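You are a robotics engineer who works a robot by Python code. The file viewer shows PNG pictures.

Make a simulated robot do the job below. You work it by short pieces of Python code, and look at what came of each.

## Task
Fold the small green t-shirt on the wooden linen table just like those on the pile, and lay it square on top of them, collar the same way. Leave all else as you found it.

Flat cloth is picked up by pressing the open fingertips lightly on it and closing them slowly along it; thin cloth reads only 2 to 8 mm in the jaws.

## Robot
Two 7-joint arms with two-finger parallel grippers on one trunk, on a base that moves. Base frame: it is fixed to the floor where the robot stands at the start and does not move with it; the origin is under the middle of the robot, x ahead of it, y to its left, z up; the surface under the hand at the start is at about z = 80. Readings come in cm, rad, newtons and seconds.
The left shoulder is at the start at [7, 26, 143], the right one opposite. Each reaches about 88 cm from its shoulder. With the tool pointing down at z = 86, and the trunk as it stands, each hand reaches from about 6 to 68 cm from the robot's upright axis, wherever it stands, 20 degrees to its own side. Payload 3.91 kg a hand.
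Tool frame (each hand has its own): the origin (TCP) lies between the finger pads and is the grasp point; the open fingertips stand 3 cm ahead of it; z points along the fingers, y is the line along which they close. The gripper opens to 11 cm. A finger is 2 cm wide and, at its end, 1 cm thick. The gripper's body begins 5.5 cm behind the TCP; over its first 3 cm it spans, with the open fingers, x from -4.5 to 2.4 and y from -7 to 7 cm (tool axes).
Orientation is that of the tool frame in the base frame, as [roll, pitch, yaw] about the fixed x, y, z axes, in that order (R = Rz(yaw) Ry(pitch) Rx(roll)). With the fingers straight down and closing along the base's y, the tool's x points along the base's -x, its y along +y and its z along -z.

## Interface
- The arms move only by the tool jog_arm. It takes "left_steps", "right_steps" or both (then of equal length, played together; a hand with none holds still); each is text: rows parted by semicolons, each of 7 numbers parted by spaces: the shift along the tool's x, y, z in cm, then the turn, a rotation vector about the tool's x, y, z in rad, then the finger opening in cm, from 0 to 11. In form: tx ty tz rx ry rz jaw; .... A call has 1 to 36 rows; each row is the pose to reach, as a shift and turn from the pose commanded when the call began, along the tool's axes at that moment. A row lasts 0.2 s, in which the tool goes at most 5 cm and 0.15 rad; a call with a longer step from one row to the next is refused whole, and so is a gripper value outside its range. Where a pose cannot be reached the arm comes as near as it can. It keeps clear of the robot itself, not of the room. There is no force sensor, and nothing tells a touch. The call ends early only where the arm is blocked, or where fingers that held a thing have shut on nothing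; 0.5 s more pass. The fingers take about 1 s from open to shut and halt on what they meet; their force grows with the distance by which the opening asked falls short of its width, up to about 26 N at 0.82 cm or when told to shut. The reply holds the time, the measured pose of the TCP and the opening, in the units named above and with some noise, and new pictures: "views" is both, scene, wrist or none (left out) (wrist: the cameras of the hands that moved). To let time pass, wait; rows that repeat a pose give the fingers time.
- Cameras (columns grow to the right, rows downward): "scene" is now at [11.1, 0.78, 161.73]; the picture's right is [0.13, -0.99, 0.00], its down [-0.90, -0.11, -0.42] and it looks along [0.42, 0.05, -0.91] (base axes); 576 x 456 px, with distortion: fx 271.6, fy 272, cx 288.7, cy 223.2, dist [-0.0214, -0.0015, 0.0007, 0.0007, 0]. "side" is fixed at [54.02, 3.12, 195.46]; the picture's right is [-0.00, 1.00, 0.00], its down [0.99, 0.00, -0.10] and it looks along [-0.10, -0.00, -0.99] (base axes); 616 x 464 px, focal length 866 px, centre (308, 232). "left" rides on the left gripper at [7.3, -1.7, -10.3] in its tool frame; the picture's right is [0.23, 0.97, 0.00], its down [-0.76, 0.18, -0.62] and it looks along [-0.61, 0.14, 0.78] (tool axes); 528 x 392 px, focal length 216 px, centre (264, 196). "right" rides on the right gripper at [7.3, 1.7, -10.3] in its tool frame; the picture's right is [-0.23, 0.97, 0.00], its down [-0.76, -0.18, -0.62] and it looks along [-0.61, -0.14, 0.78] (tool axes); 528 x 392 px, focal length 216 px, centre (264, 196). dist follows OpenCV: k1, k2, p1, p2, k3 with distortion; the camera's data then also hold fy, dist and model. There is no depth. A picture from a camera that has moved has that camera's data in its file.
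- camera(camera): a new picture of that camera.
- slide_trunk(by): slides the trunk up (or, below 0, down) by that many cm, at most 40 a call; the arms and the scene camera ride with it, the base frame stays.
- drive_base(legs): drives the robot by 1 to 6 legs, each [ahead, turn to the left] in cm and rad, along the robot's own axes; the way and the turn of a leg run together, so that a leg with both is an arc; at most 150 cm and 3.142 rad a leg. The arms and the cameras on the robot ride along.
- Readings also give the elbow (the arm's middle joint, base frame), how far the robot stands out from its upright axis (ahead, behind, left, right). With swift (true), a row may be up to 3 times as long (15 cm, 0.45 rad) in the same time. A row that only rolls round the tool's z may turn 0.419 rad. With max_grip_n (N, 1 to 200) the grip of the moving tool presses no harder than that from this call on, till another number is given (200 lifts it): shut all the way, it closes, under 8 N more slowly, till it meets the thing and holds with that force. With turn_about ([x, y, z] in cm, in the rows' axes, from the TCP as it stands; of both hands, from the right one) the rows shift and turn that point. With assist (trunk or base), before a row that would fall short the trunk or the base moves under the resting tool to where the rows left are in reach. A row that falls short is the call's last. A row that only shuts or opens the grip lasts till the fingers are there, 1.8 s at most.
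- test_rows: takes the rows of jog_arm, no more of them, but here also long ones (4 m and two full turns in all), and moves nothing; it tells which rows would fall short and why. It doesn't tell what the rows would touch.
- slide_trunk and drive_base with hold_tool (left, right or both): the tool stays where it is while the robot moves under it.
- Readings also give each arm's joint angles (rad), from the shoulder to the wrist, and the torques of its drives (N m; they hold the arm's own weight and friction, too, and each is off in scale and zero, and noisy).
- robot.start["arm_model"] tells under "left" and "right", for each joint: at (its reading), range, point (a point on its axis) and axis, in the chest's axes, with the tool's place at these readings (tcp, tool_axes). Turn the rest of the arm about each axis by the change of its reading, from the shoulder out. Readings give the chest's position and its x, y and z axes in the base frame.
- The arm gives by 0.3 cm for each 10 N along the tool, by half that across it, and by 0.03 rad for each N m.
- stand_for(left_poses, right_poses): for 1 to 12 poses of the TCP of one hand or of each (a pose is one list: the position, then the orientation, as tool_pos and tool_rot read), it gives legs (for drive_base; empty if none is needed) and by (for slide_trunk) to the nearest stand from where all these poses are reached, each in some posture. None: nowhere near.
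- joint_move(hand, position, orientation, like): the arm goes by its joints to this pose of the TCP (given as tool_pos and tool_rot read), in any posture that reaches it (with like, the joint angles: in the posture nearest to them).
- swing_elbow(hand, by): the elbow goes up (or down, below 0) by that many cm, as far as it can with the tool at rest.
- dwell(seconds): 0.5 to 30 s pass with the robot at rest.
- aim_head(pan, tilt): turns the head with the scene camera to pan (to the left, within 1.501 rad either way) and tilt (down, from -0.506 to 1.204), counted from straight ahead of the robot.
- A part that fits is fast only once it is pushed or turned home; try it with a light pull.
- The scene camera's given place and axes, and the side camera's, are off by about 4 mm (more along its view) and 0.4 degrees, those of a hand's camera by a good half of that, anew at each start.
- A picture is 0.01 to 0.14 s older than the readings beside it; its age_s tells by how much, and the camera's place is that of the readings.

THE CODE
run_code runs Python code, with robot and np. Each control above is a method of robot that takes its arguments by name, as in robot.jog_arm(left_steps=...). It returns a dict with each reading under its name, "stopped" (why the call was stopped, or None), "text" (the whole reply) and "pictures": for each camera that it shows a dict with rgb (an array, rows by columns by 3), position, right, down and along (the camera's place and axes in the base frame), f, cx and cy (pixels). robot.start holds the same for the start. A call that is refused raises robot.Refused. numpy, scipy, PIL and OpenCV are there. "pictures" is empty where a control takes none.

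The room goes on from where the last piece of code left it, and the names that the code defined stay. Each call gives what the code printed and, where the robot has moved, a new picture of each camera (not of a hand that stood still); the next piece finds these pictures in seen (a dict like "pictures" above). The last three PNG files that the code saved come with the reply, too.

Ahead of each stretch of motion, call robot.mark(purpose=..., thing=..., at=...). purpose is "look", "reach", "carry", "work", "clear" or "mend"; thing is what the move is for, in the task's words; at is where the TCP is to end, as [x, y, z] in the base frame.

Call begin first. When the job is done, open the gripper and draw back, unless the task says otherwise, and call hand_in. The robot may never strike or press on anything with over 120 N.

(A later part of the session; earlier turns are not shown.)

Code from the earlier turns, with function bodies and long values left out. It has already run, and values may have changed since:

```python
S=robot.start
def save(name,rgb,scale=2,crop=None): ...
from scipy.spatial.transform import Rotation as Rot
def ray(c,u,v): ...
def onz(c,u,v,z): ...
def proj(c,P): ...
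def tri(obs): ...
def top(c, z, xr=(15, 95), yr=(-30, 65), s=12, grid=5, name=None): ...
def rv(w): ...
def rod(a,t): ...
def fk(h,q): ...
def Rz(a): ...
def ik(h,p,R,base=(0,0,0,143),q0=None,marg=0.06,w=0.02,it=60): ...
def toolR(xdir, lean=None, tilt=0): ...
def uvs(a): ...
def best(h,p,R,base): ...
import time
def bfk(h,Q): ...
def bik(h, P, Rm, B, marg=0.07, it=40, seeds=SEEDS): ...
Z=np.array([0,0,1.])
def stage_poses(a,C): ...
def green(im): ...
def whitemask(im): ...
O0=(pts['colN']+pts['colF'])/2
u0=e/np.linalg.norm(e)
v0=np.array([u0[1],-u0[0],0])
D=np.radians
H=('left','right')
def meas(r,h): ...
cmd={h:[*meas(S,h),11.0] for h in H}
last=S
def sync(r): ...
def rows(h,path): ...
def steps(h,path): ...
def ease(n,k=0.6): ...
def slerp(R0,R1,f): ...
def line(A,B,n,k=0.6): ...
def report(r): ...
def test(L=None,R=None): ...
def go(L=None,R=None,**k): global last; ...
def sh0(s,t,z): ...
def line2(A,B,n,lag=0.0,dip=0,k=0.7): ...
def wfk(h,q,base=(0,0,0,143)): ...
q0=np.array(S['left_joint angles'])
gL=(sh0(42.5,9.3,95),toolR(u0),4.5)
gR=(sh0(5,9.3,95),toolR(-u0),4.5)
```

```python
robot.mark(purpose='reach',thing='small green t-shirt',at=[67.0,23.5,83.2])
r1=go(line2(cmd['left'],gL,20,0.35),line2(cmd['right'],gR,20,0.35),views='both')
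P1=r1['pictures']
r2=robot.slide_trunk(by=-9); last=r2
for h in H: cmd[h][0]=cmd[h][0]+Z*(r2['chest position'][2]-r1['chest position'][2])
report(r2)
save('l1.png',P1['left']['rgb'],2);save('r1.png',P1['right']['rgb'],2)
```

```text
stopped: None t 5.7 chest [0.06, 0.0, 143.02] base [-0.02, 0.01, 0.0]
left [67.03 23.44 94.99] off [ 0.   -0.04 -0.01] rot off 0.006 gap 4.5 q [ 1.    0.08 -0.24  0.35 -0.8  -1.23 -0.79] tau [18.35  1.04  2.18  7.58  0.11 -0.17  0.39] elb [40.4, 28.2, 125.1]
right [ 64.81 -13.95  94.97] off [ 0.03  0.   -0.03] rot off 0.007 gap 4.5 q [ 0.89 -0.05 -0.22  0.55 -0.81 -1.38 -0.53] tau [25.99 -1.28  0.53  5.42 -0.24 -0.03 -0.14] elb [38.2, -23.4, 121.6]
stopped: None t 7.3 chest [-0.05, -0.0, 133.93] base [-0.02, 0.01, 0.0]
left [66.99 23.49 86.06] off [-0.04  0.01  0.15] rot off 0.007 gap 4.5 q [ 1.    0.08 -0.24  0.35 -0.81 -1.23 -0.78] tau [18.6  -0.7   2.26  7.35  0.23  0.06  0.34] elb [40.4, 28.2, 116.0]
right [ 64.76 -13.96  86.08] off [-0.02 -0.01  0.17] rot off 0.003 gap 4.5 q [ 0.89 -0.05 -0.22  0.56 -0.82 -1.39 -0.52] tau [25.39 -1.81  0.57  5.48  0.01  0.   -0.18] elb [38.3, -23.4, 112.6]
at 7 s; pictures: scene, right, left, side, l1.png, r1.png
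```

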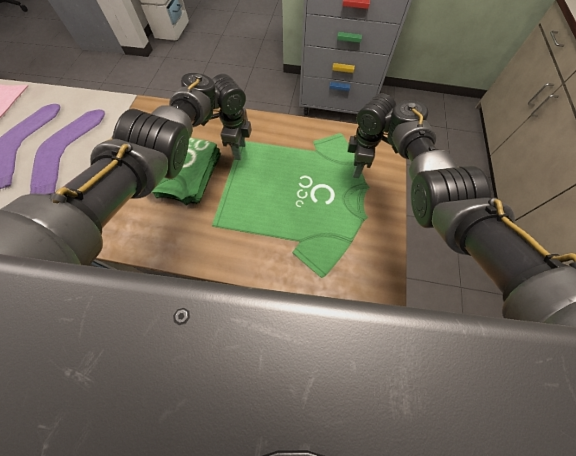

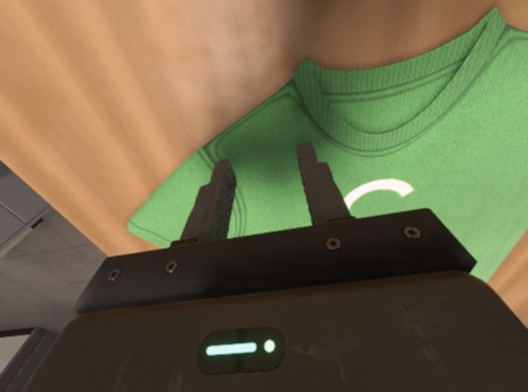

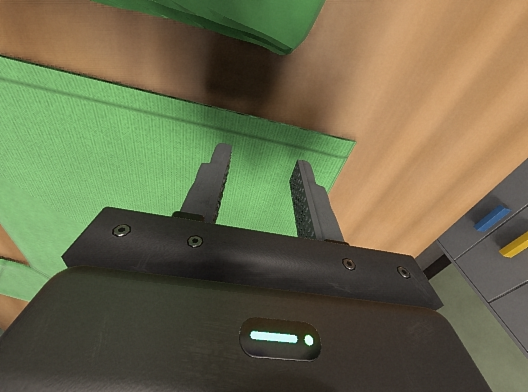

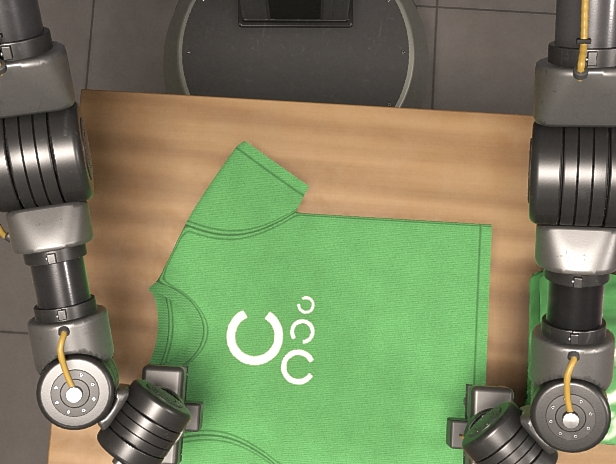

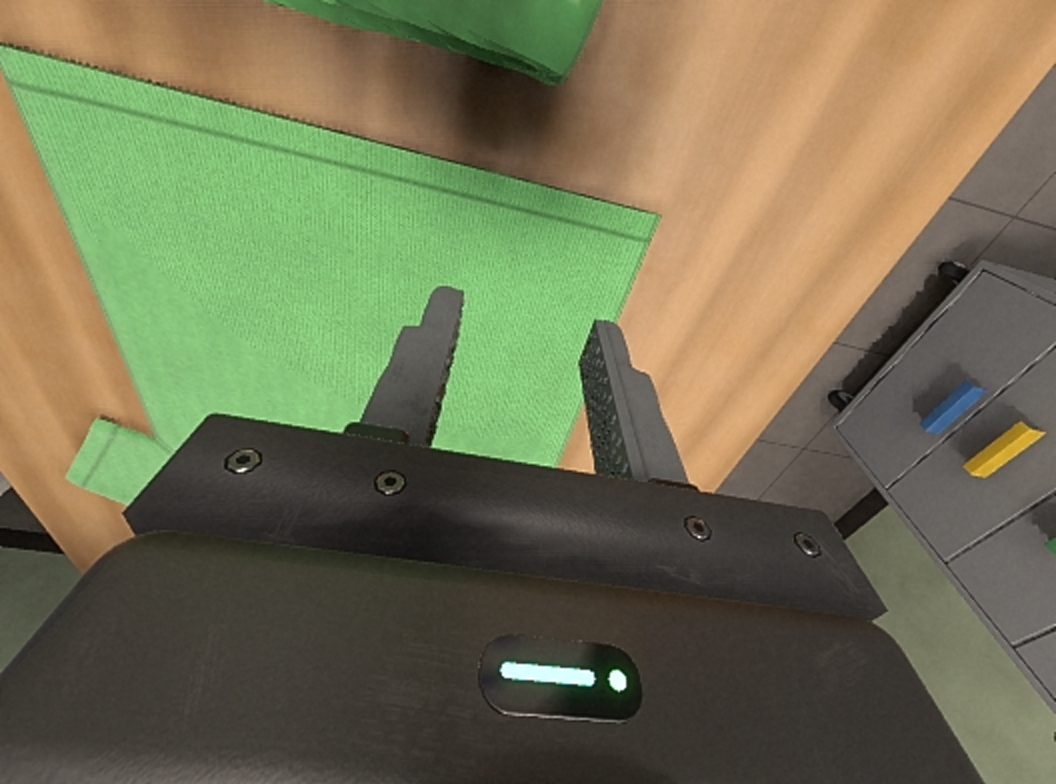

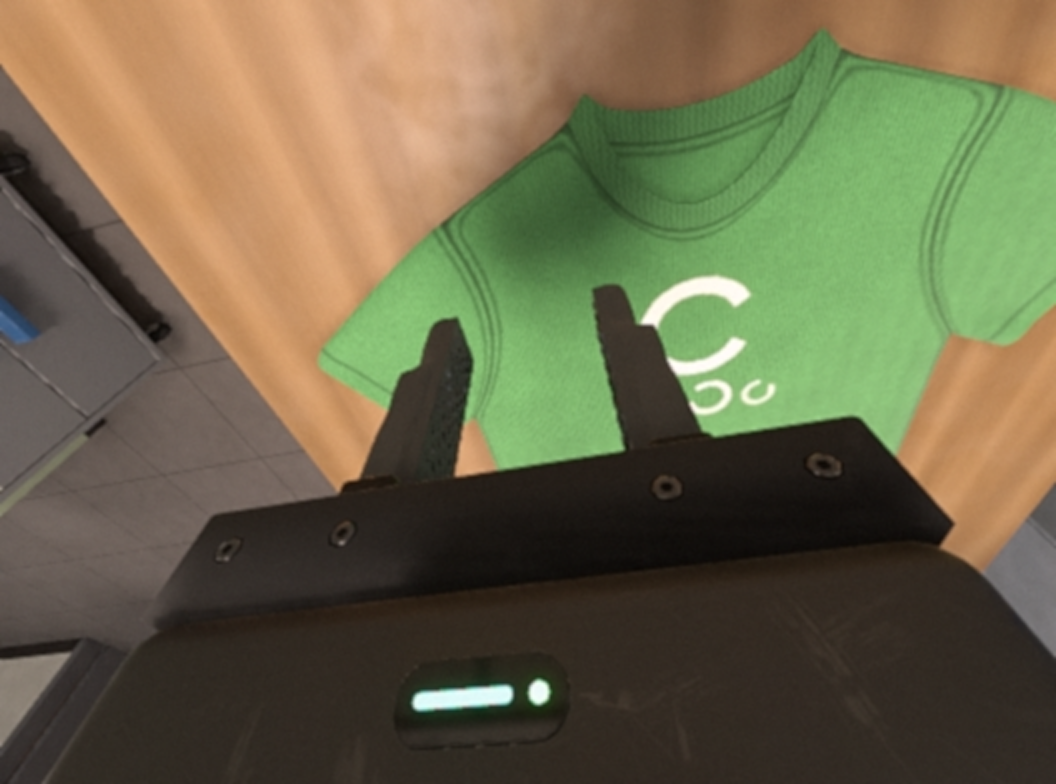

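```python
def avg(cam,n=4):
    ps=[robot.camera(camera=cam)['pictures'][cam] for i in range(n)]
    c=dict(ps[-1]); c['rgb']=np.mean([p['rgb'].astype(float) for p in ps],0).astype(np.uint8); return c
P2={k:avg(k) for k in ('left','right','scene','side')}
def gam(im,g=0.7): return (255*(im/255.)**g).astype(np.uint8)
save('l2.png',gam(P2['left']['rgb']),4,(60,0,380,180))
save('r2.png',gam(P2['right']['rgb']),4,(200,0,528,180))
save('s2.png',gam(P2['scene']['rgb']),10,(140,130,250,220))
# cloth height by matching the two pictures of each hand camera
def ncc(a,b,m):
    a=a[m]-a[m].mean();b=b[m]-b[m].mean();return (a*b).sum()/np.sqrt((a*a).sum()*(b*b).sum())
for h,xr,yr in (('left',(56,75),(24,28)),('right',(48,64),(-20,-12))):
    out=[]
    for z in np.arange(79.4,81.3,0.1):
        a=green(top(P1[h],z,xr,yr,20,0));b=green(top(P2[h],z,xr,yr,20,0))
        out.append((round(z,1),round(float(ncc(a,b,np.ones(a.shape,bool))),4)))
    print(h,sorted(out,key=lambda x:-x[1])[:4])
print(tri([(P1['left'],661/2,214/2),(P2['left'],356,141)]))
print(tri([(P1['right'],585/2,94/2),(P2['right'],307,57)]),tri([(P1['right'],825/2,29/2),(P2['right'],497,6)]))
```

```text
left [(np.float64(80.3), 0.9946), (np.float64(80.4), 0.9945), (np.float64(80.2), 0.9943), (np.float64(80.5), 0.9936)]
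right [(np.float64(79.6), 0.9665), (np.float64(79.5), 0.9664), (np.float64(79.7), 0.9664), (np.float64(79.4), 0.9662)]
(array([74.4 , 24.91, 79.9 ]), [0.04, 0.04])
(array([ 60.55, -18.74,  79.69]), [0.04, 0.04]) (array([ 49.75, -18.1 ,  79.96]), [0.06, 0.06])
at 7 s; pictures: l2.png, r2.png, s2.png
```

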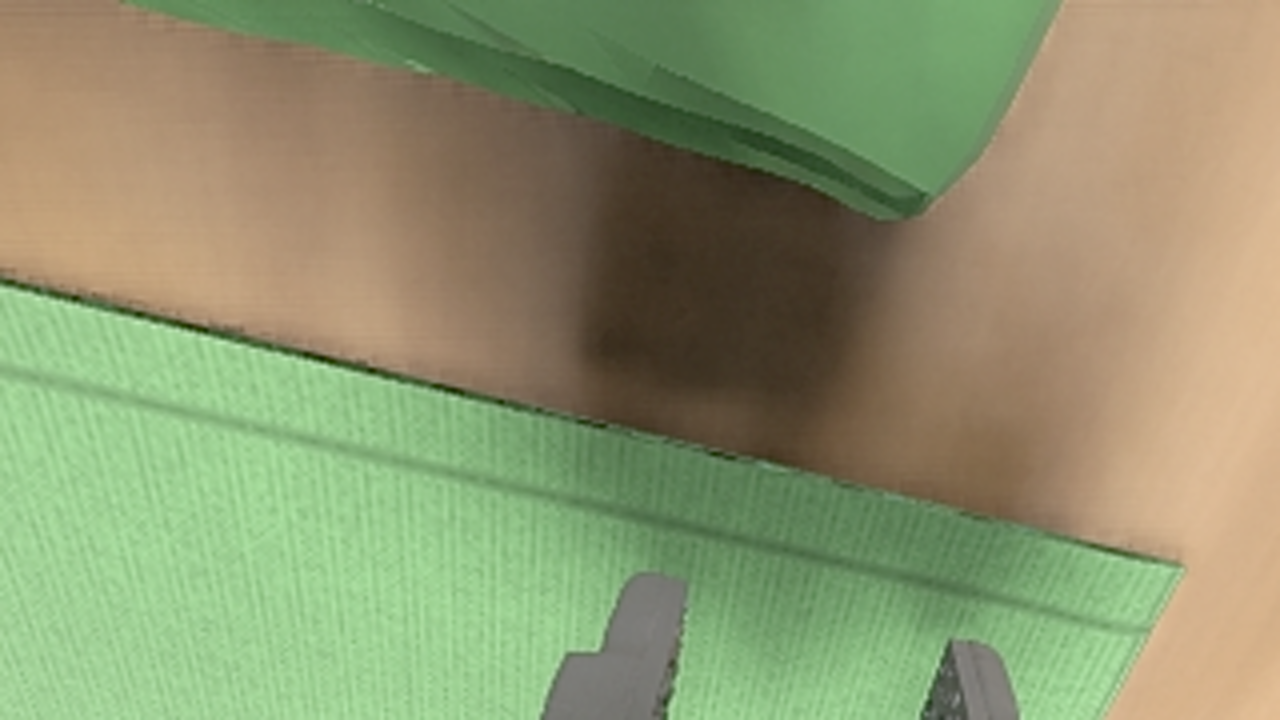

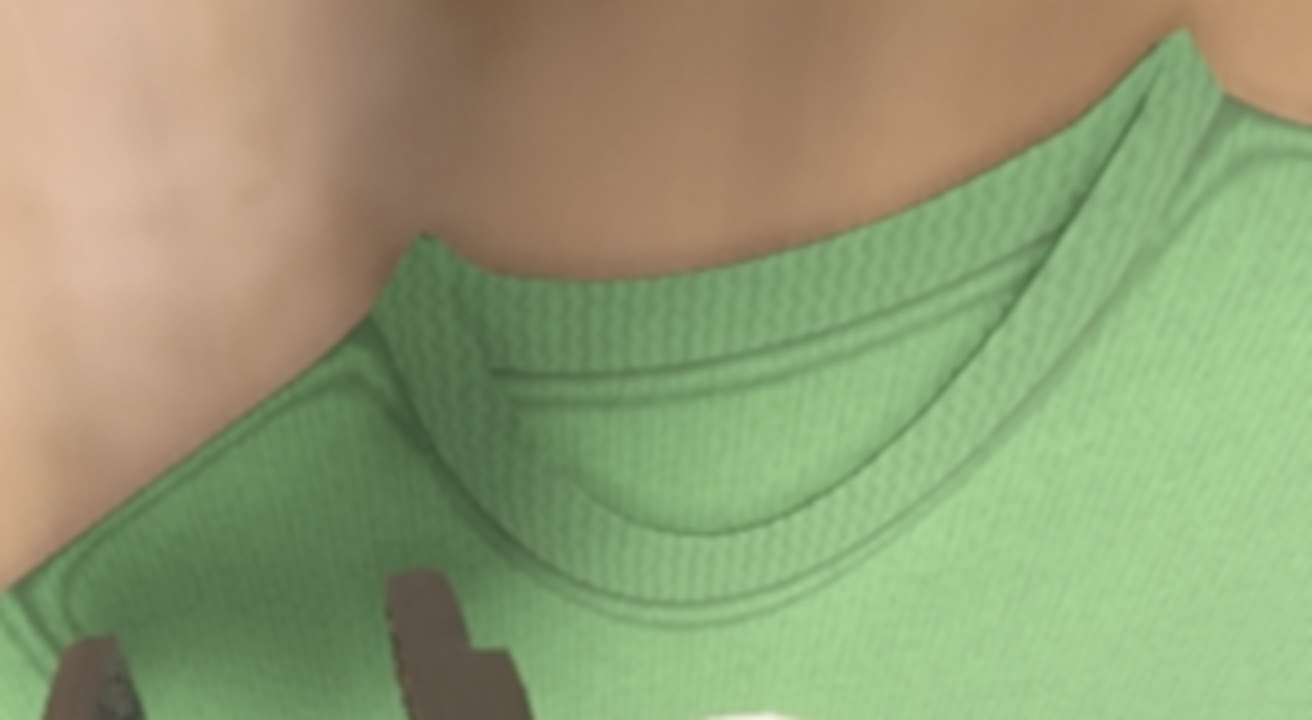

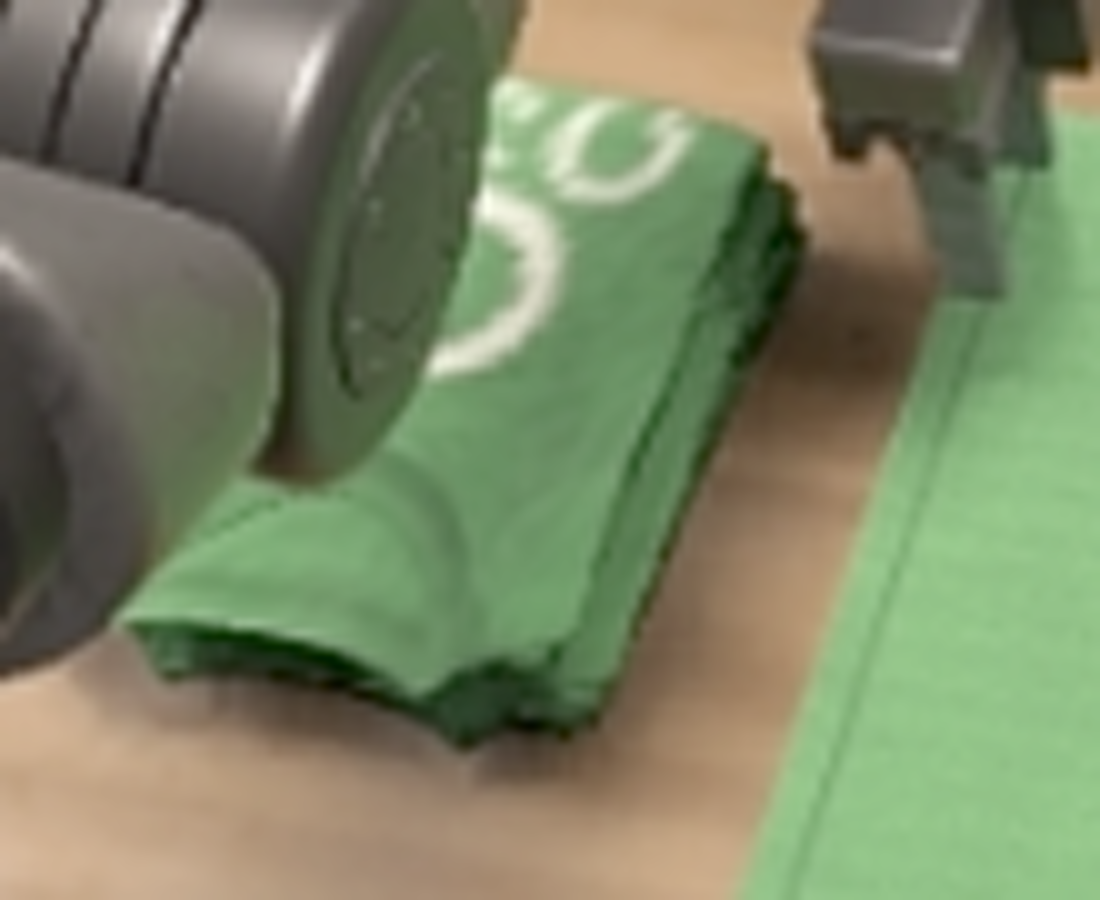

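```python
sync(r2)
tL=(sh0(42.3,9.3,82.9),toolR(u0),4.5); tR=(sh0(5,9.3,82.9),toolR(-u0),4.5)
test(line(cmd['left'],tL,5),line(cmd['right'],tR,5))
r=go(line(cmd['left'],tL,5),line(cmd['right'],tR,5),views='none')
```

```text
[array([0.82, 0.  ]), array([0.82, 0.  ])]
every row is in reach
stopped: None t 8.8 chest [-0.14, 0.0, 134.07] base [-0.02, 0.01, 0.0]
left [67.06 23.26 83.26] off [ 0.05 -0.02  0.36] rot off 0.011 gap 4.5 q [ 0.98  0.04 -0.21  0.27 -0.54 -1.18 -1.05] tau [15.29 -0.8   1.89  5.69  0.11  0.04  0.36] elb [40.1, 27.0, 115.5]
right [ 64.84 -13.99  83.23] off [ 0.06 -0.04  0.33] rot off 0.008 gap 4.51 q [ 0.91 -0.06 -0.29  0.42 -0.67 -1.25 -0.65] tau [22.23 -1.37  0.78  4.45 -0.02  0.05 -0.08] elb [38.6, -22.9, 113.3]
at 9 s; pictures: scene, right, left, side
```

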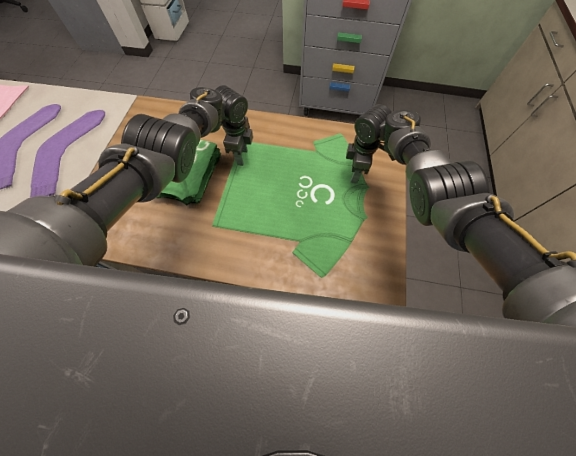

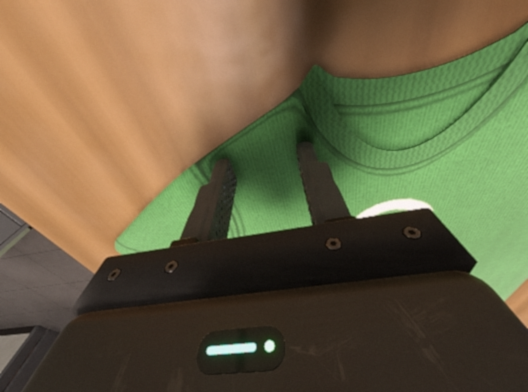

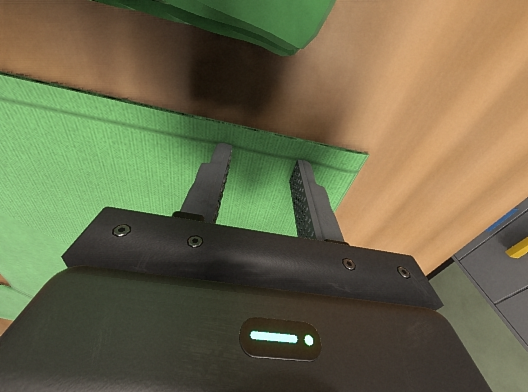

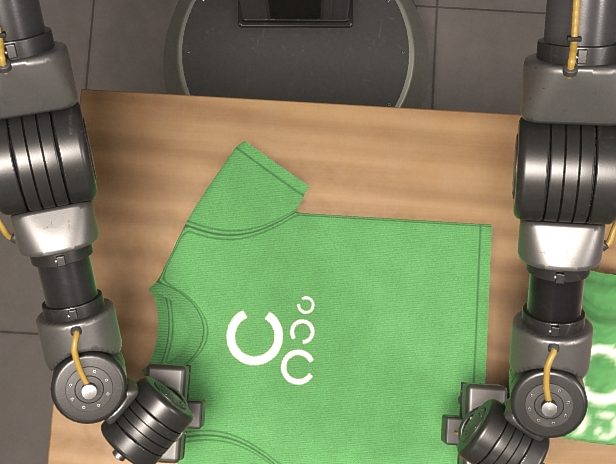

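```python
def closing(h,j0,step=0.4):
    p,R,_=cmd[h]; js=list(np.arange(j0-step,1.25,-step))+[0,0]
    return [(p,R,j) for j in js]
r=go(closing('left',4.5),closing('right',4.5),views='wrist')
save('l3.png',gam(r['pictures']['left']['rgb']),4,(120,60,420,260))
save('r3.png',gam(r['pictures']['right']['rgb']),4,(120,40,420,260))
```

```text
stopped: None t 17.3 chest [-0.18, 0.0, 134.05] base [-0.02, 0.01, 0.0]
left [67.1  23.25 83.26] off [ 0.09 -0.03  0.36] rot off 0.007 gap 0.55 q [ 0.99  0.04 -0.2   0.25 -0.53 -1.17 -1.06] tau [15.55  0.07  2.23  6.16  0.28  0.19  0.38] elb [40.2, 26.9, 115.7]
right [ 64.85 -13.93  83.24] off [0.07 0.02 0.34] rot off 0.008 gap 0.49 q [ 0.91 -0.06 -0.29  0.41 -0.67 -1.24 -0.64] tau [21.58 -0.16  0.16  3.57  0.01 -0.36 -0.15] elb [38.6, -22.9, 113.3]
at 17 s; pictures: scene, right, left, side, l3.png, r3.png
```

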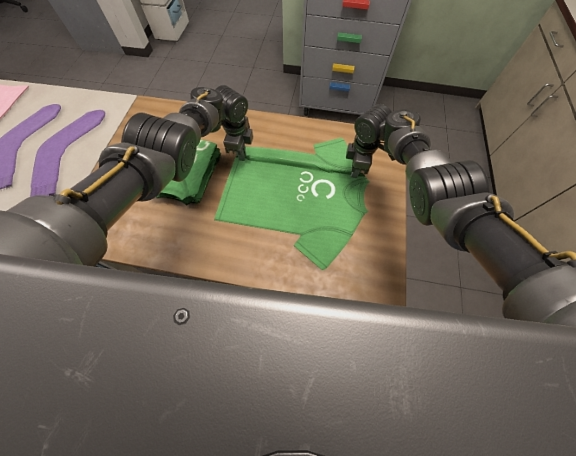

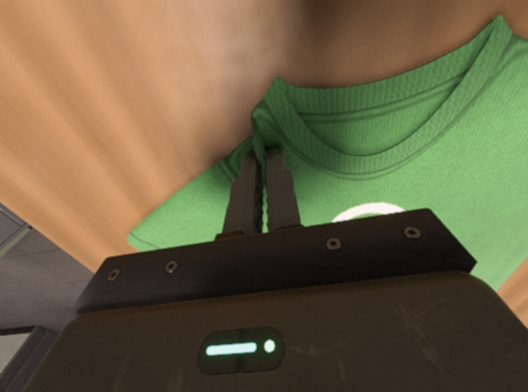

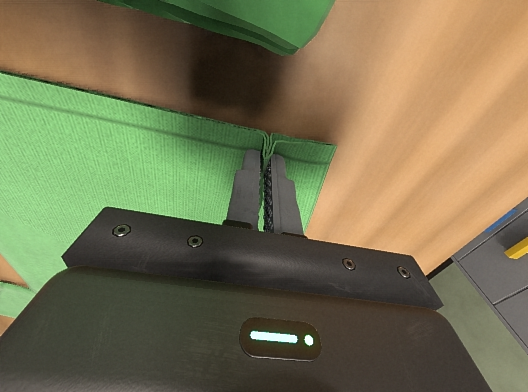

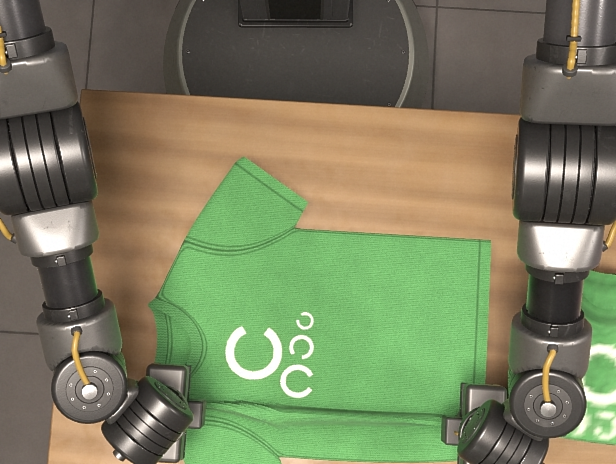

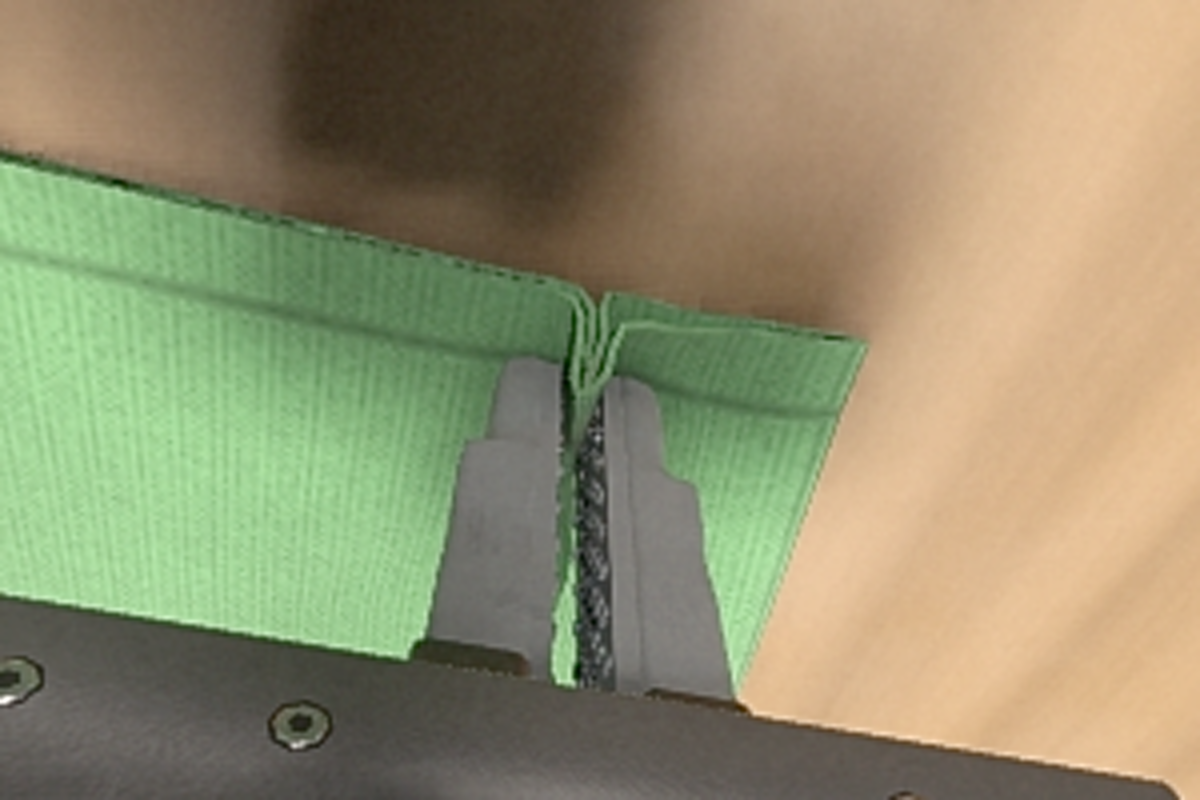

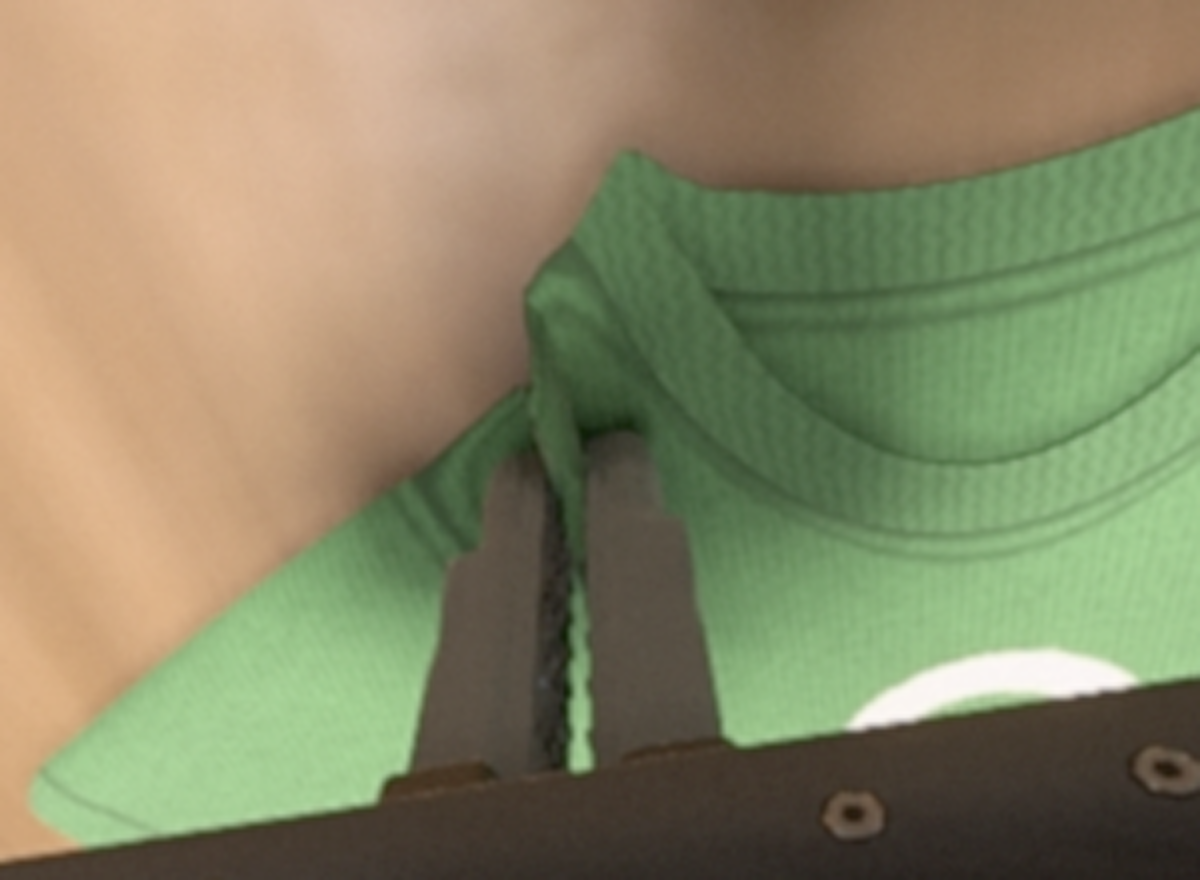

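```python
TZ=80.0   # table top
A1=D(38); C1=np.array([49.5,-5.5,TZ]); U,V=uvs(A1)
def pt(s,t,z=0): return C1+(s-22.5)*U+t*V+z*Z
def tip(p,R,j): return (np.array(p)-3*R[:,2],R,j)
W1=np.linalg.norm(cmd['left'][0]-cmd['right'][0]); print(W1)
def ridge(c,a,tilt,j=0,w=None):
    u,v=uvs(a); w=W1 if w is None else w
    return tip(c+u*w/2,toolR(u,-v,tilt),j),tip(c-u*w/2,toolR(-u,-v,tilt),j)
c0=(cmd['left'][0]+cmd['right'][0])/2-3*Z; a0=-np.arctan2(u0[0],u0[1])
SM=(42.3+5)/2
c1=pt(SM,28,37.5)
def sm(x): x=np.clip(x,0,1); return 3*x*x-2*x**3
def liftpath(n=24,T=65):
    L=[];R=[]
    for f in ease(n,0.8):
        g=f**1.5
        c=c0+(c1-c0)*np.array([g,g,f])
        l,r=ridge(c,a0+(A1-a0)*g,D(T)*f); L.append(l);R.append(r)
    return L,R
L,R=liftpath(); test(L,R)
def laypath(n=26,T=65):
    L=[];R=[]
    for f in ease(n,0.7):
        t=28+(-8.0-28)*f; z=37.5+(1.3-37.5)*f
        l,r=ridge(pt(SM,t,z),A1,D(T+(40-T)*sm((f-0.5)/0.5))); L.append(l);R.append(r)
    return L,R
L2,R2=laypath()
for hd in (20,25,30):
    for h,p in zip(H,(L2,R2)):
        e,q,pts=bik(h,[x[0] for x in p[::3]+p[-1:]],[x[1] for x in p[::3]+p[-1:]],[(0,0,D(hd),134)]*10,marg=0.04)
        print(hd,h,e.round(1),q[:,5],pts[:,3,2].round(0))
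```

```text
37.3
[array([2.2 , 0.08]), array([2.39, 0.08])]
every row is in reach
20 left [0.  0.2 1.3 2.5 3.6 3.5 2.  0.5 0.  0. ] [-1.96 -1.97 -1.97 -1.97 -1.97 -1.97 -1.97 -1.97 -1.97 -1.96] [115. 119. 118. 116. 114. 110. 106. 103. 104. 101.]
20 right [0. 0. 0. 0. 0. 0. 0. 0. 0. 0.] [-0.82 -0.53 -0.65 -0.55 -0.42 -0.4  -0.51 -0.44 -0.51 -0.44] [111. 119. 108. 108. 121. 120. 105. 118. 105. 110.]
25 left [0.  0.  0.1 1.3 2.4 2.4 1.1 0.  0.  0. ] [-1.89 -1.92 -1.97 -1.97 -1.97 -1.97 -1.97 -1.96 -1.92 -1.9 ] [116. 121. 118. 116. 114. 110. 106. 106. 101. 102.]
25 right [0. 0. 0. 0. 0. 0. 0. 0. 0. 0.] [-0.78 -0.53 -0.51 -0.57 -0.41 -0.41 -0.47 -0.43 -0.4  -0.4 ] [111. 120. 119. 106. 120. 108. 107. 123. 122. 113.]
30 left [0.  0.  0.  0.1 1.2 1.2 0.  0.  0.  0. ] [-1.8  -1.86 -1.93 -1.97 -1.97 -1.97 -1.97 -1.92 -1.87 -1.87] [118. 116. 114. 116. 114. 111. 107. 102. 102. 102.]
30 right [0. 0. 0. 0. 0. 0. 0. 0. 0. 0.] [-0.52 -0.67 -0.49 -0.5  -0.41 -0.37 -0.4  -0.45 -0.38 -0.36] [122. 111. 126. 113. 126. 111. 124. 109. 116. 116.]
at 17 s; pictures: scene, side
```

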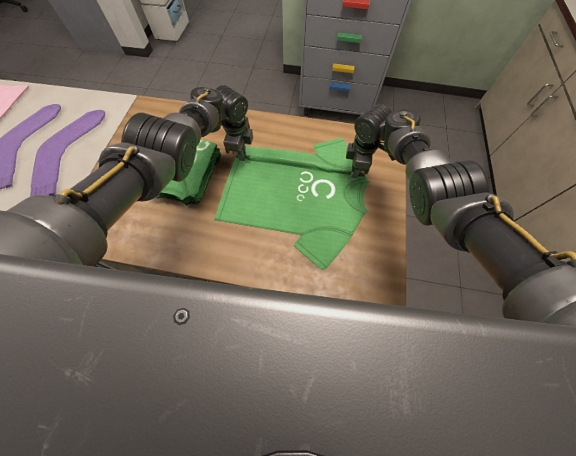

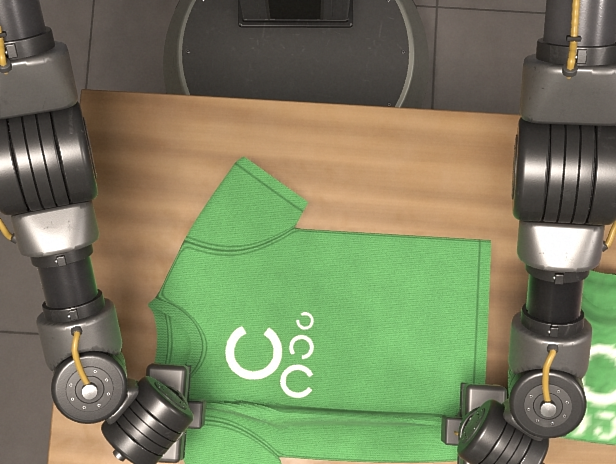

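```python
def Ry(b): return rod(np.array([0,1.,0]),b)
def ridge(c,a,tilt,j=0,w=None,bL=0,bR=0):
    u,v=uvs(a); w=W1 if w is None else w
    return tip(c+u*w/2,toolR(u,-v,tilt)@Ry(-bL),j),tip(c-u*w/2,toolR(-u,-v,tilt)@Ry(-bR),j)
def liftpath(n=24,T=60,B=15):
    L=[];R=[]
    for f in ease(n,0.8):
        g=f**1.5
        c=c0+(c1-c0)*np.array([g,g,f])
        l,r=ridge(c,a0+(A1-a0)*g,D(T)*f,bL=D(B)*g); L.append(l);R.append(r)
    return L,R
def laypath(n=26,T=60,B=15):
    L=[];R=[]
    for f in ease(n,0.7):
        t=28+(-8.0-28)*f; z=37.5+(1.3-37.5)*f
        l,r=ridge(pt(SM,t,z),A1,D(T+(40-T)*sm((f-0.5)/0.5)),bL=D(B)*(1-sm((f-0.6)/0.4))); L.append(l);R.append(r)
    return L,R
for T,B in ((60,12),(60,20),(50,15),(70,15)):
  L2,R2=laypath(T=T,B=B)
  for hd in (20,25):
    p=L2;h='left'
    e,q,pts=bik(h,[x[0] for x in p[::3]+p[-1:]],[x[1] for x in p[::3]+p[-1:]],[(0,0,D(hd),134)]*10,marg=0.04)
    print(T,B,hd,h,e.round(1),q[:,5],q[:,6].round(1))
```

```text
60 12 20 left [0.  0.  0.  0.  0.  0.2 0.3 0.1 0.  0. ] [-1.76 -1.79 -1.84 -1.91 -1.97 -1.97 -1.97 -1.97 -1.96 -1.96] [-0.5 -0.  -0.1  0.4  0.4  0.6  0.5  0.5  0.8  0.8]
60 12 25 left [0. 0. 0. 0. 0. 0. 0. 0. 0. 0.] [-1.71 -1.74 -1.79 -1.84 -1.92 -1.93 -1.95 -1.94 -1.92 -1.9 ] [-0.   0.1  0.2  0.4  0.7  0.4  0.7  0.2  0.7  0.6]
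60 20 20 left [0. 0. 0. 0. 0. 0. 0. 0. 0. 0.] [-1.61 -1.64 -1.68 -1.75 -1.86 -1.89 -1.95 -1.97 -1.96 -1.96] [-0.6 -0.1 -0.1  0.2  0.8  0.6  0.8  0.6  0.8  0.8]
60 20 25 left [0. 0. 0. 0. 0. 0. 0. 0. 0. 0.] [-1.56 -1.58 -1.62 -1.7  -1.78 -1.83 -1.89 -1.93 -1.92 -1.9 ] [-0.6  0.  -0.2  0.6  0.7  0.4  0.8  0.3  0.2  0.6]
50 15 20 left [0. 0. 0. 0. 0. 0. 0. 0. 0. 0.] [-1.82 -1.81 -1.83 -1.82 -1.85 -1.88 -1.95 -1.97 -1.95 -1.96] [-0.3 -0.3 -0.1 -0.1  0.2  0.6  0.3  0.6  0.6  0.8]
50 15 25 left [0. 0. 0. 0. 0. 0. 0. 0. 0. 0.] [-1.76 -1.75 -1.76 -1.78 -1.81 -1.83 -1.91 -1.93 -1.92 -1.9 ] [-0.3 -0.7 -0.2  0.1  0.4  0.6  0.7  0.7  0.7  0.6]
70 15 20 left [0.  0.  0.  0.  0.8 0.9 0.5 0.2 0.  0. ] [-1.67 -1.73 -1.83 -1.92 -1.97 -1.97 -1.97 -1.97 -1.95 -1.96] [0.2 0.3 0.6 0.4 0.7 0.7 0.6 0.5 0.6 0.8]
70 15 25 left [0. 0. 0. 0. 0. 0. 0. 0. 0. 0.] [-1.6  -1.66 -1.75 -1.85 -1.95 -1.96 -1.96 -1.93 -1.91 -1.9 ] [0.2 0.3 0.1 0.7 0.8 0.8 0.8 0.6 0.6 0.6]
at 17 s; pictures: none, as the robot has not moved
```

```python
def emu(seq,show=True):
    # seq of (Lpose,Rpose,heading_deg,chest z) in the base frame -> test as if the base stood so
    bx,by,bh=last['robot x, y, heading']; bz=last['chest position'][2]; o=np.array([bx,by,0])
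    L=[];R=[]
    for l,r,hd,zs in seq:
        Q=Rz(bh-D(hd))
        L.append((o+Q@(l[0]-o)+Z*(bz-zs),Q@l[1],l[2]));R.append((o+Q@(r[0]-o)+Z*(bz-zs),Q@r[1],r[2]))
    try: t=robot.test_rows(left_steps=rows('left',L),right_steps=rows('right',R))['text']
    except robot.Refused as e: t='REFUSED '+str(e)
    t=t.replace('; another posture of the arm reaches the last pose','[post]').replace('; with assist the robot looks for a place from which the rows are in reach','')
    if show: print(t)
    return t
def st1seq(T,B,hd,zs):
    L,R=liftpath(8,T,B); L2,R2=laypath(14,T,B)
    seq=[(l,r,0,134+(zs-134)*min(1,(i+1)/3)) for i,(l,r) in enumerate(zip(L,R))]
    seq+=[(L[-1],R[-1],hd*k/3,zs) for k in (1,2,3)]
    seq+=[(l,r,hd,zs) for l,r in zip(L2,R2)]
    return seq
for T,B,hd,zs in ((50,20,25,134),(50,25,30,134),(50,15,25,140),(50,15,30,137)):
    print(T,B,hd,zs);emu(st1seq(T,B,hd,zs))
```

```text
50 20 25 134
every row is in reach
50 25 30 134
every row is in reach
50 15 25 140
left hand would fall short: row 18, 19, 20, 21, 22, 23, 24, 25 (row 18: joint 2, 5 at its end (1 is at the shoulder); short by 3.7 cm and 0.0 rad[post])
50 15 30 137
left hand would fall short: row 18, 19, 20, 21, 22, 23, 24, 25 (row 18: joint 2, 5 at its end (1 is at the shoulder); short by 3.8 cm and 0.0 rad; the last pose is in reach with the trunk moved by -5.0 cm)
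at 17 s; pictures: scene, side
```

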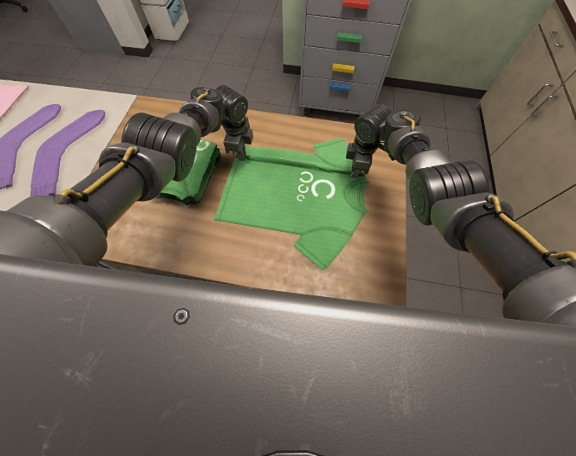

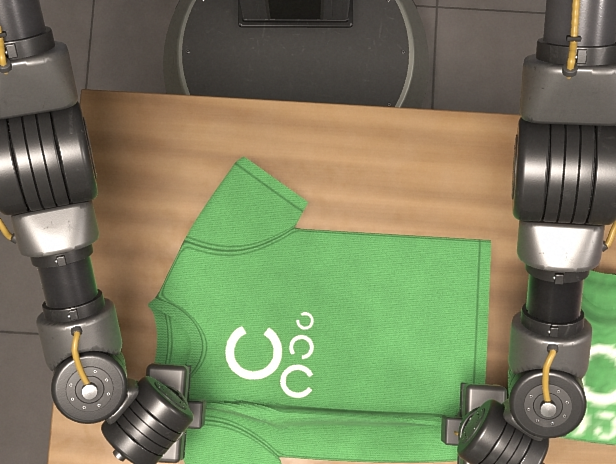

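```python
def st3path(n,Hh=14,Tm=0,Te=25,bR=0,bL=0,s0=4,s1=41.5,tt=7.3):
    L=[];R=[]
    for i in range(n+1):
        f=i/n; s=s0+(s1-s0)*(1-np.cos(np.pi*f))/2; z=Hh*np.sin(np.pi*f)+2*f
        T=D(Te*f+Tm*np.sin(np.pi*f))
        L.append(tip(pt(s,tt,z),toolR(V,U,T)@Ry(-D(bL)*np.sin(np.pi*f)),0));R.append(tip(pt(s,-tt,z),toolR(-V,U,T)@Ry(-D(bR)*np.sin(np.pi*f)),0))
    return L,R
for hd,zs,kw in ((-25,134,{}),(-25,132,{}),(-28,134,{}),(-25,132,dict(bR=15)),(-25,132,dict(bR=20,Te=35)),(-22,131,dict(bR=20,Te=35))):
    L,R=st3path(12,**kw)
    print(hd,zs,kw);emu([(l,r,hd,zs) for l,r in zip(L,R)])
```

```text
-25 134 {}
left hand would fall short: row 6, 7, 8, 9, 10, 12, 13 (row 6: joint 6 at its end (1 is at the shoulder); short by 1.1 cm and 0.0 rad[post])
right hand would fall short: row 8, 9, 10, 11, 12, 13 (row 8: joint 2, 5 at its end (1 is at the shoulder); short by 2.4 cm and 0.017 rad; no clear posture reaches the last pose from here)
-25 132 {}
left hand would fall short: row 6, 7, 8, 9, 10, 11, 13 (row 6: joint 6 at its end (1 is at the shoulder); short by 4.2 cm and 0.035 rad[post])
right hand would fall short: row 4, 5, 6, 7, 8, 9, 10, 11, 12, 13 (row 4: the arm would meet the robot's body; short by 3.3 cm and 0.035 rad; no clear posture reaches the last pose from here)
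-28 134 {}
left hand would fall short: row 6, 7, 8, 9, 10, 12, 13 (row 6: joint 6 at its end (1 is at the shoulder); short by 2.3 cm and 0.017 rad[post])
right hand would fall short: row 1, 3, 8, 9, 10, 11, 12, 13 (row 1: the arm would meet the robot's body; short by 2.4 cm and 0.052 rad; no clear posture reaches the last pose from here)
-25 132 {'bR': 15}
left hand would fall short: row 6, 7, 8, 9, 10, 11, 13 (row 6: joint 6 at its end (1 is at the shoulder); short by 4.2 cm and 0.035 rad[post])
right hand would fall short: row 9, 10, 11, 12, 13 (row 9: joint 2, 5 at its end (1 is at the shoulder); short by 2.2 cm and 0.017 rad; no clear posture reaches the last pose from here)
-25 132 {'bR': 20, 'Te': 35}
left hand would fall short: row 6, 7, 8, 9, 11, 12, 13 (row 6: joint 6 at its end (1 is at the shoulder); short by 1.6 cm and 0.017 rad[post])
right hand would fall short: row 9, 10, 11, 12, 13 (row 9: joint 2, 5 at its end (1 is at the shoulder); short by 4.0 cm and 0.052 rad; no clear posture reaches the last pose from here)
-22 131 {'bR': 20, 'Te': 35}
left hand would fall short: row 6, 7, 8, 9, 10, 12, 13 (row 6: joint 6 at its end (1 is at the shoulder); short by 1.9 cm and 0.017 rad[post])
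right hand would fall short: row 9, 10, 11, 12, 13 (row 9: joint 2, 5 at its end (1 is at the shoulder); short by 3.6 cm and 0.052 rad; no clear posture reaches the last pose from here)
at 17 s; pictures: scene, side
```

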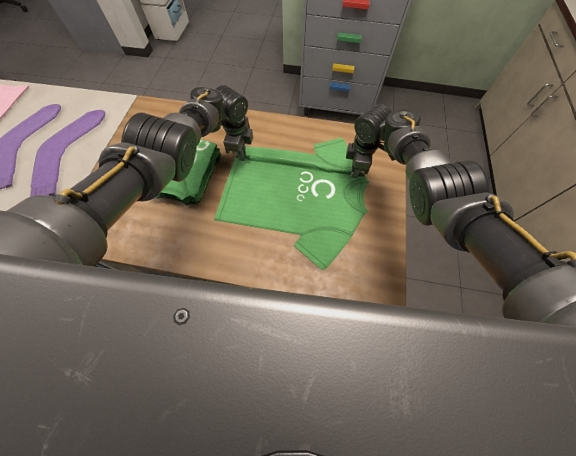

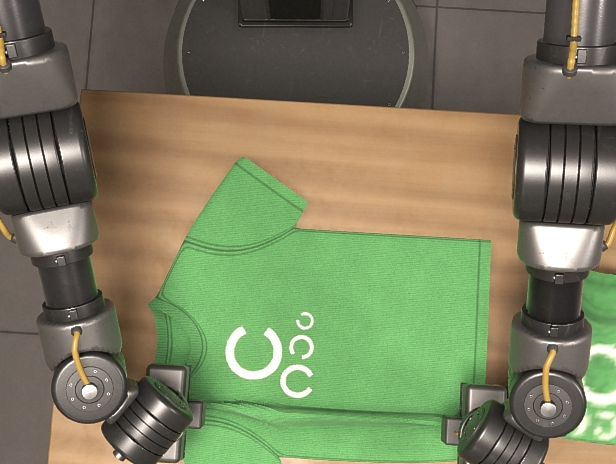

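```python
def st3seq(h0,z0,h1,z1,k=5,**kw):
    L,R=st3path(12,**kw)
    seq=[(l,r,h0,z0) for l,r in zip(L[:k+1],R[:k+1])]
    seq+=[(L[k],R[k],h0+(h1-h0)*i/3,z0+(z1-z0)*i/3) for i in (1,2,3)]
    seq+=[(l,r,h1,z1) for l,r in zip(L[k+1:],R[k+1:])]
    return seq
for args,kw in (((-25,134,0,134),dict(Tm=20,bR=15)),((-25,134,-8,134),dict(Tm=20,bR=15)),((-25,134,0,143),dict(Tm=15,bR=15)),((-25,134,-10,143),dict(Tm=15,bR=15)),((-25,134,10,134),dict(Tm=20,bR=20)),((-25,134,10,143),dict(Tm=15,bR=15))):
    print(args,kw);emu(st3seq(*args,**kw))
```

```text
(-25, 134, 0, 134) {'Tm': 20, 'bR': 15}
left hand would fall short: row 8, 9, 10, 11, 12, 13, 14, 15, 16 (row 8: the arm would meet the robot's body; short by 7.3 cm and 0.122 rad[post])
right hand would fall short: row 9, 10, 11, 12, 13, 14, 15, 16 (row 9: joint 5, 7 at its end (1 is at the shoulder); short by 2.3 cm and 0.052 rad; the last pose is in reach with the trunk moved by -70.0 cm)
(-25, 134, -8, 134) {'Tm': 20, 'bR': 15}
left hand would fall short: row 8, 9, 10, 13, 14, 15, 16 (row 8: the arm would meet the robot's body; short by 1.9 cm and 0.035 rad[post])
right hand would fall short: row 10, 11, 12, 13, 14, 15, 16 (row 10: joint 5, 7 at its end (1 is at the shoulder); short by 2.4 cm and 0.017 rad; no clear posture reaches the last pose from here; it does with the tool turned by [0.367, 0.384, 0.0] rad about the base axes)
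(-25, 134, 0, 143) {'Tm': 15, 'bR': 15}
left hand would fall short: row 8, 9, 10, 11, 12, 13, 14, 15, 16 (row 8: the arm would meet the robot's body; short by 7.7 cm and 0.122 rad[post])
right hand would fall short: row 10, 11, 12, 13, 14, 15, 16 (row 10: joint 5, 7 at its end (1 is at the shoulder); short by 0.8 cm and 0.017 rad; the last pose is in reach with the trunk moved by -80.0 cm)
(-25, 134, -10, 143) {'Tm': 15, 'bR': 15}
left hand would fall short: row 8, 9, 10, 11, 12, 13, 14, 15, 16 (row 8: the arm would meet the robot's body; short by 2.8 cm and 0.035 rad[post])
right hand would fall short: row 12, 13, 14, 15, 16 (row 12: joint 2, 5 at its end (1 is at the shoulder); short by 4.5 cm and 0.035 rad; no clear posture reaches the last pose from here; it does with the tool turned by [0.349, 0.384, 0.0] rad about the base axes)
(-25, 134, 10, 134) {'Tm': 20, 'bR': 20}
left hand would fall short: row 7, 8, 9, 10, 11, 12, 13, 14, 15, 16 (row 7: the arm would meet the robot's body; short by 1.7 cm and 0.035 rad[post])
right hand would fall short: row 10, 11, 12, 13, 14, 15, 16 (row 10: joint 6 at its end (1 is at the shoulder); short by 2.6 cm and 0.035 rad; the last pose is in reach with the trunk moved by 5.0 cm)
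(-25, 134, 10, 143) {'Tm': 15, 'bR': 15}
left hand would fall short: row 7, 8, 9, 10, 11, 12, 13, 14, 15, 16 (row 7: the arm would meet the robot's body; short by 1.0 cm and 0.017 rad[post])
right hand would fall short: row 10, 11, 12, 13, 14, 15, 16 (row 10: joint 5, 7 at its end (1 is at the shoulder); short by 5.1 cm and 0.052 rad[post])
at 17 s; pictures: scene, side
```

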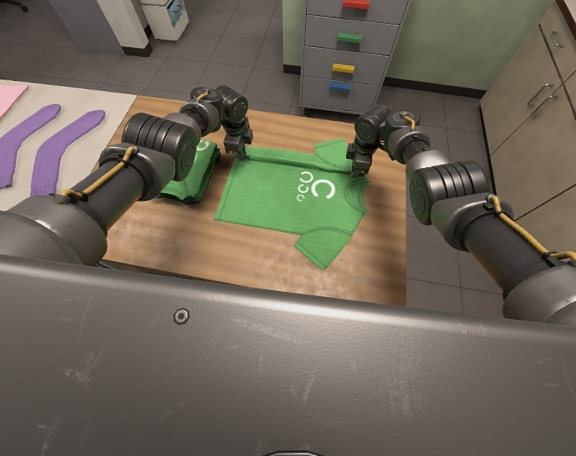

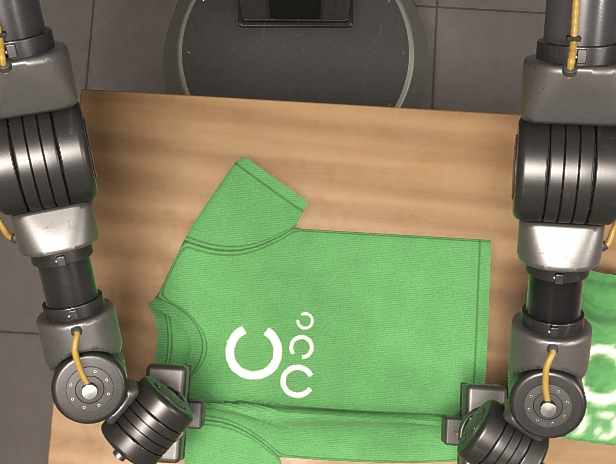

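```python
import re
def st3path2(n,Hh=13,TmL=20,TeL=25,TmR=0,TeR=0,bR=15,bRe=0,bL=0,s0=4,s1=41.5,tt=7.3):
    L=[];R=[]
    for i in range(n+1):
        f=i/n; s=s0+(s1-s0)*(1-np.cos(np.pi*f))/2; z=Hh*np.sin(np.pi*f)+2*f; b=np.sin(np.pi*f)
        L.append(tip(pt(s,tt,z),toolR(V,U,D(TeL*f+TmL*b))@Ry(-D(bL)*b),0));R.append(tip(pt(s,-tt,z),toolR(-V,U,D(TeR*f+TmR*b))@Ry(-D(bR*b+bRe*f)),0))
    return L,R
t0=time.time()
for hd,zs,kw in ((-25,134,{}),(-25,134,dict(bRe=15)),(-25,134,dict(bR=15,bRe=25,TeR=15)),(-22,132,dict(bR=20,bRe=15,TmL=25))):
    L,R=st3path2(12,**kw)
    print(hd,zs,kw);emu([(l,r,hd,zs) for l,r in zip(L,R)])
print('--- strip pointing at the robot')
for a,C in ((90,(49.5,0)),(85,(49.5,0)),(75,(50,-3))):
  A1=D(a);C1=np.array([*C,TZ]);U,V=uvs(A1)
  for hd,zs,kw in ((0,132,dict(TmL=25,TmR=25,TeL=35,TeR=35,bR=0)),(-8,132,dict(TmL=25,TmR=25,TeL=35,TeR=35,bR=0))):
    L,R=st3path2(12,**kw)
    print(a,C,hd,zs);emu([(l,r,hd,zs) for l,r in zip(L,R)])
print(time.time()-t0)
```

```text
-25 134 {}
right hand would fall short: row 11, 12, 13 (row 11: the arm would meet the robot's body; short by 1.0 cm and 0.017 rad; no clear posture reaches the last pose from here; it does with the tool turned by [0.244, 0.087, 0.0] rad about the base axes)
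-25 134 {'bRe': 15}
right hand would fall short: row 13 (row 13: the arm would meet the robot's body; short by 1.1 cm and 0.017 rad; the last pose is in reach with the trunk moved by -50.0 cm)
-25 134 {'bR': 15, 'bRe': 25, 'TeR': 15}
right hand would fall short: row 11, 12, 13 (row 11: the arm would meet the robot's body; short by 1.0 cm and 0.0 rad[post])
-22 132 {'bR': 20, 'bRe': 15, 'TmL': 25}
left hand would fall short: row 5, 9, 10, 11, 12, 13 (row 5: the arm would meet the robot's body; short by 2.3 cm and 0.052 rad[post])
right hand would fall short: row 4, 5, 6, 7, 8, 9, 10, 11, 12, 13 (row 4: the arm would meet the robot's body; short by 4.1 cm and 0.087 rad[post])
--- strip pointing at the robot
90 (49.5, 0) 0 132
left hand would fall short: row 1, 8, 9, 10, 11, 12 (row 1: the arm is stretched; short by 5.0 cm and 0.017 rad[post])
right hand would fall short: row 1, 8, 9, 10, 11, 12, 13 (row 1: the arm is stretched; short by 2.7 cm and 0.017 rad[post])
90 (49.5, 0) -8 132
left hand would fall short: row 8, 9, 10, 11, 12, 13 (row 8: the arm would meet the robot's body; short by 3.7 cm and 0.035 rad[post])
right hand would fall short: row 1, 2, 9, 10, 11, 12 (row 1: the arm is stretched; short by 10.5 cm and 0.122 rad[post])
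85 (49.5, 0) 0 132
left hand would fall short: row 1 (row 1: the arm is stretched; short by 8.5 cm and 0.0 rad[post])
right hand would fall short: row 1, 7, 8, 9, 10, 11, 12, 13 (row 1: the arm is stretched; short by 0.7 cm and 0.0 rad[post])
85 (49.5, 0) -8 132
right hand would fall short: row 1, 2, 8, 9, 10, 11, 12, 13 (row 1: the arm is stretched; short by 8.5 cm and 0.052 rad[post])
75 (50, -3) 0 132
left hand would fall short: row 1, 2 (row 1: the arm is stretched; short by 16.9 cm and 0.14 rad[post])
right hand would fall short: row 6, 7, 8, 9, 10, 11, 12, 13 (row 6: the arm would meet the robot's body; short by 2.5 cm and 0.052 rad[post])
75 (50, -3) -8 132
left hand would fall short: row 1 (row 1: the arm is stretched; short by 7.3 cm and 0.035 rad[post])
right hand would fall short: row 1, 8, 9, 10, 11, 12, 13 (row 1: the arm is stretched; short by 3.1 cm and 0.017 rad[post])
4.907354116439819
at 17 s; pictures: scene, side
```

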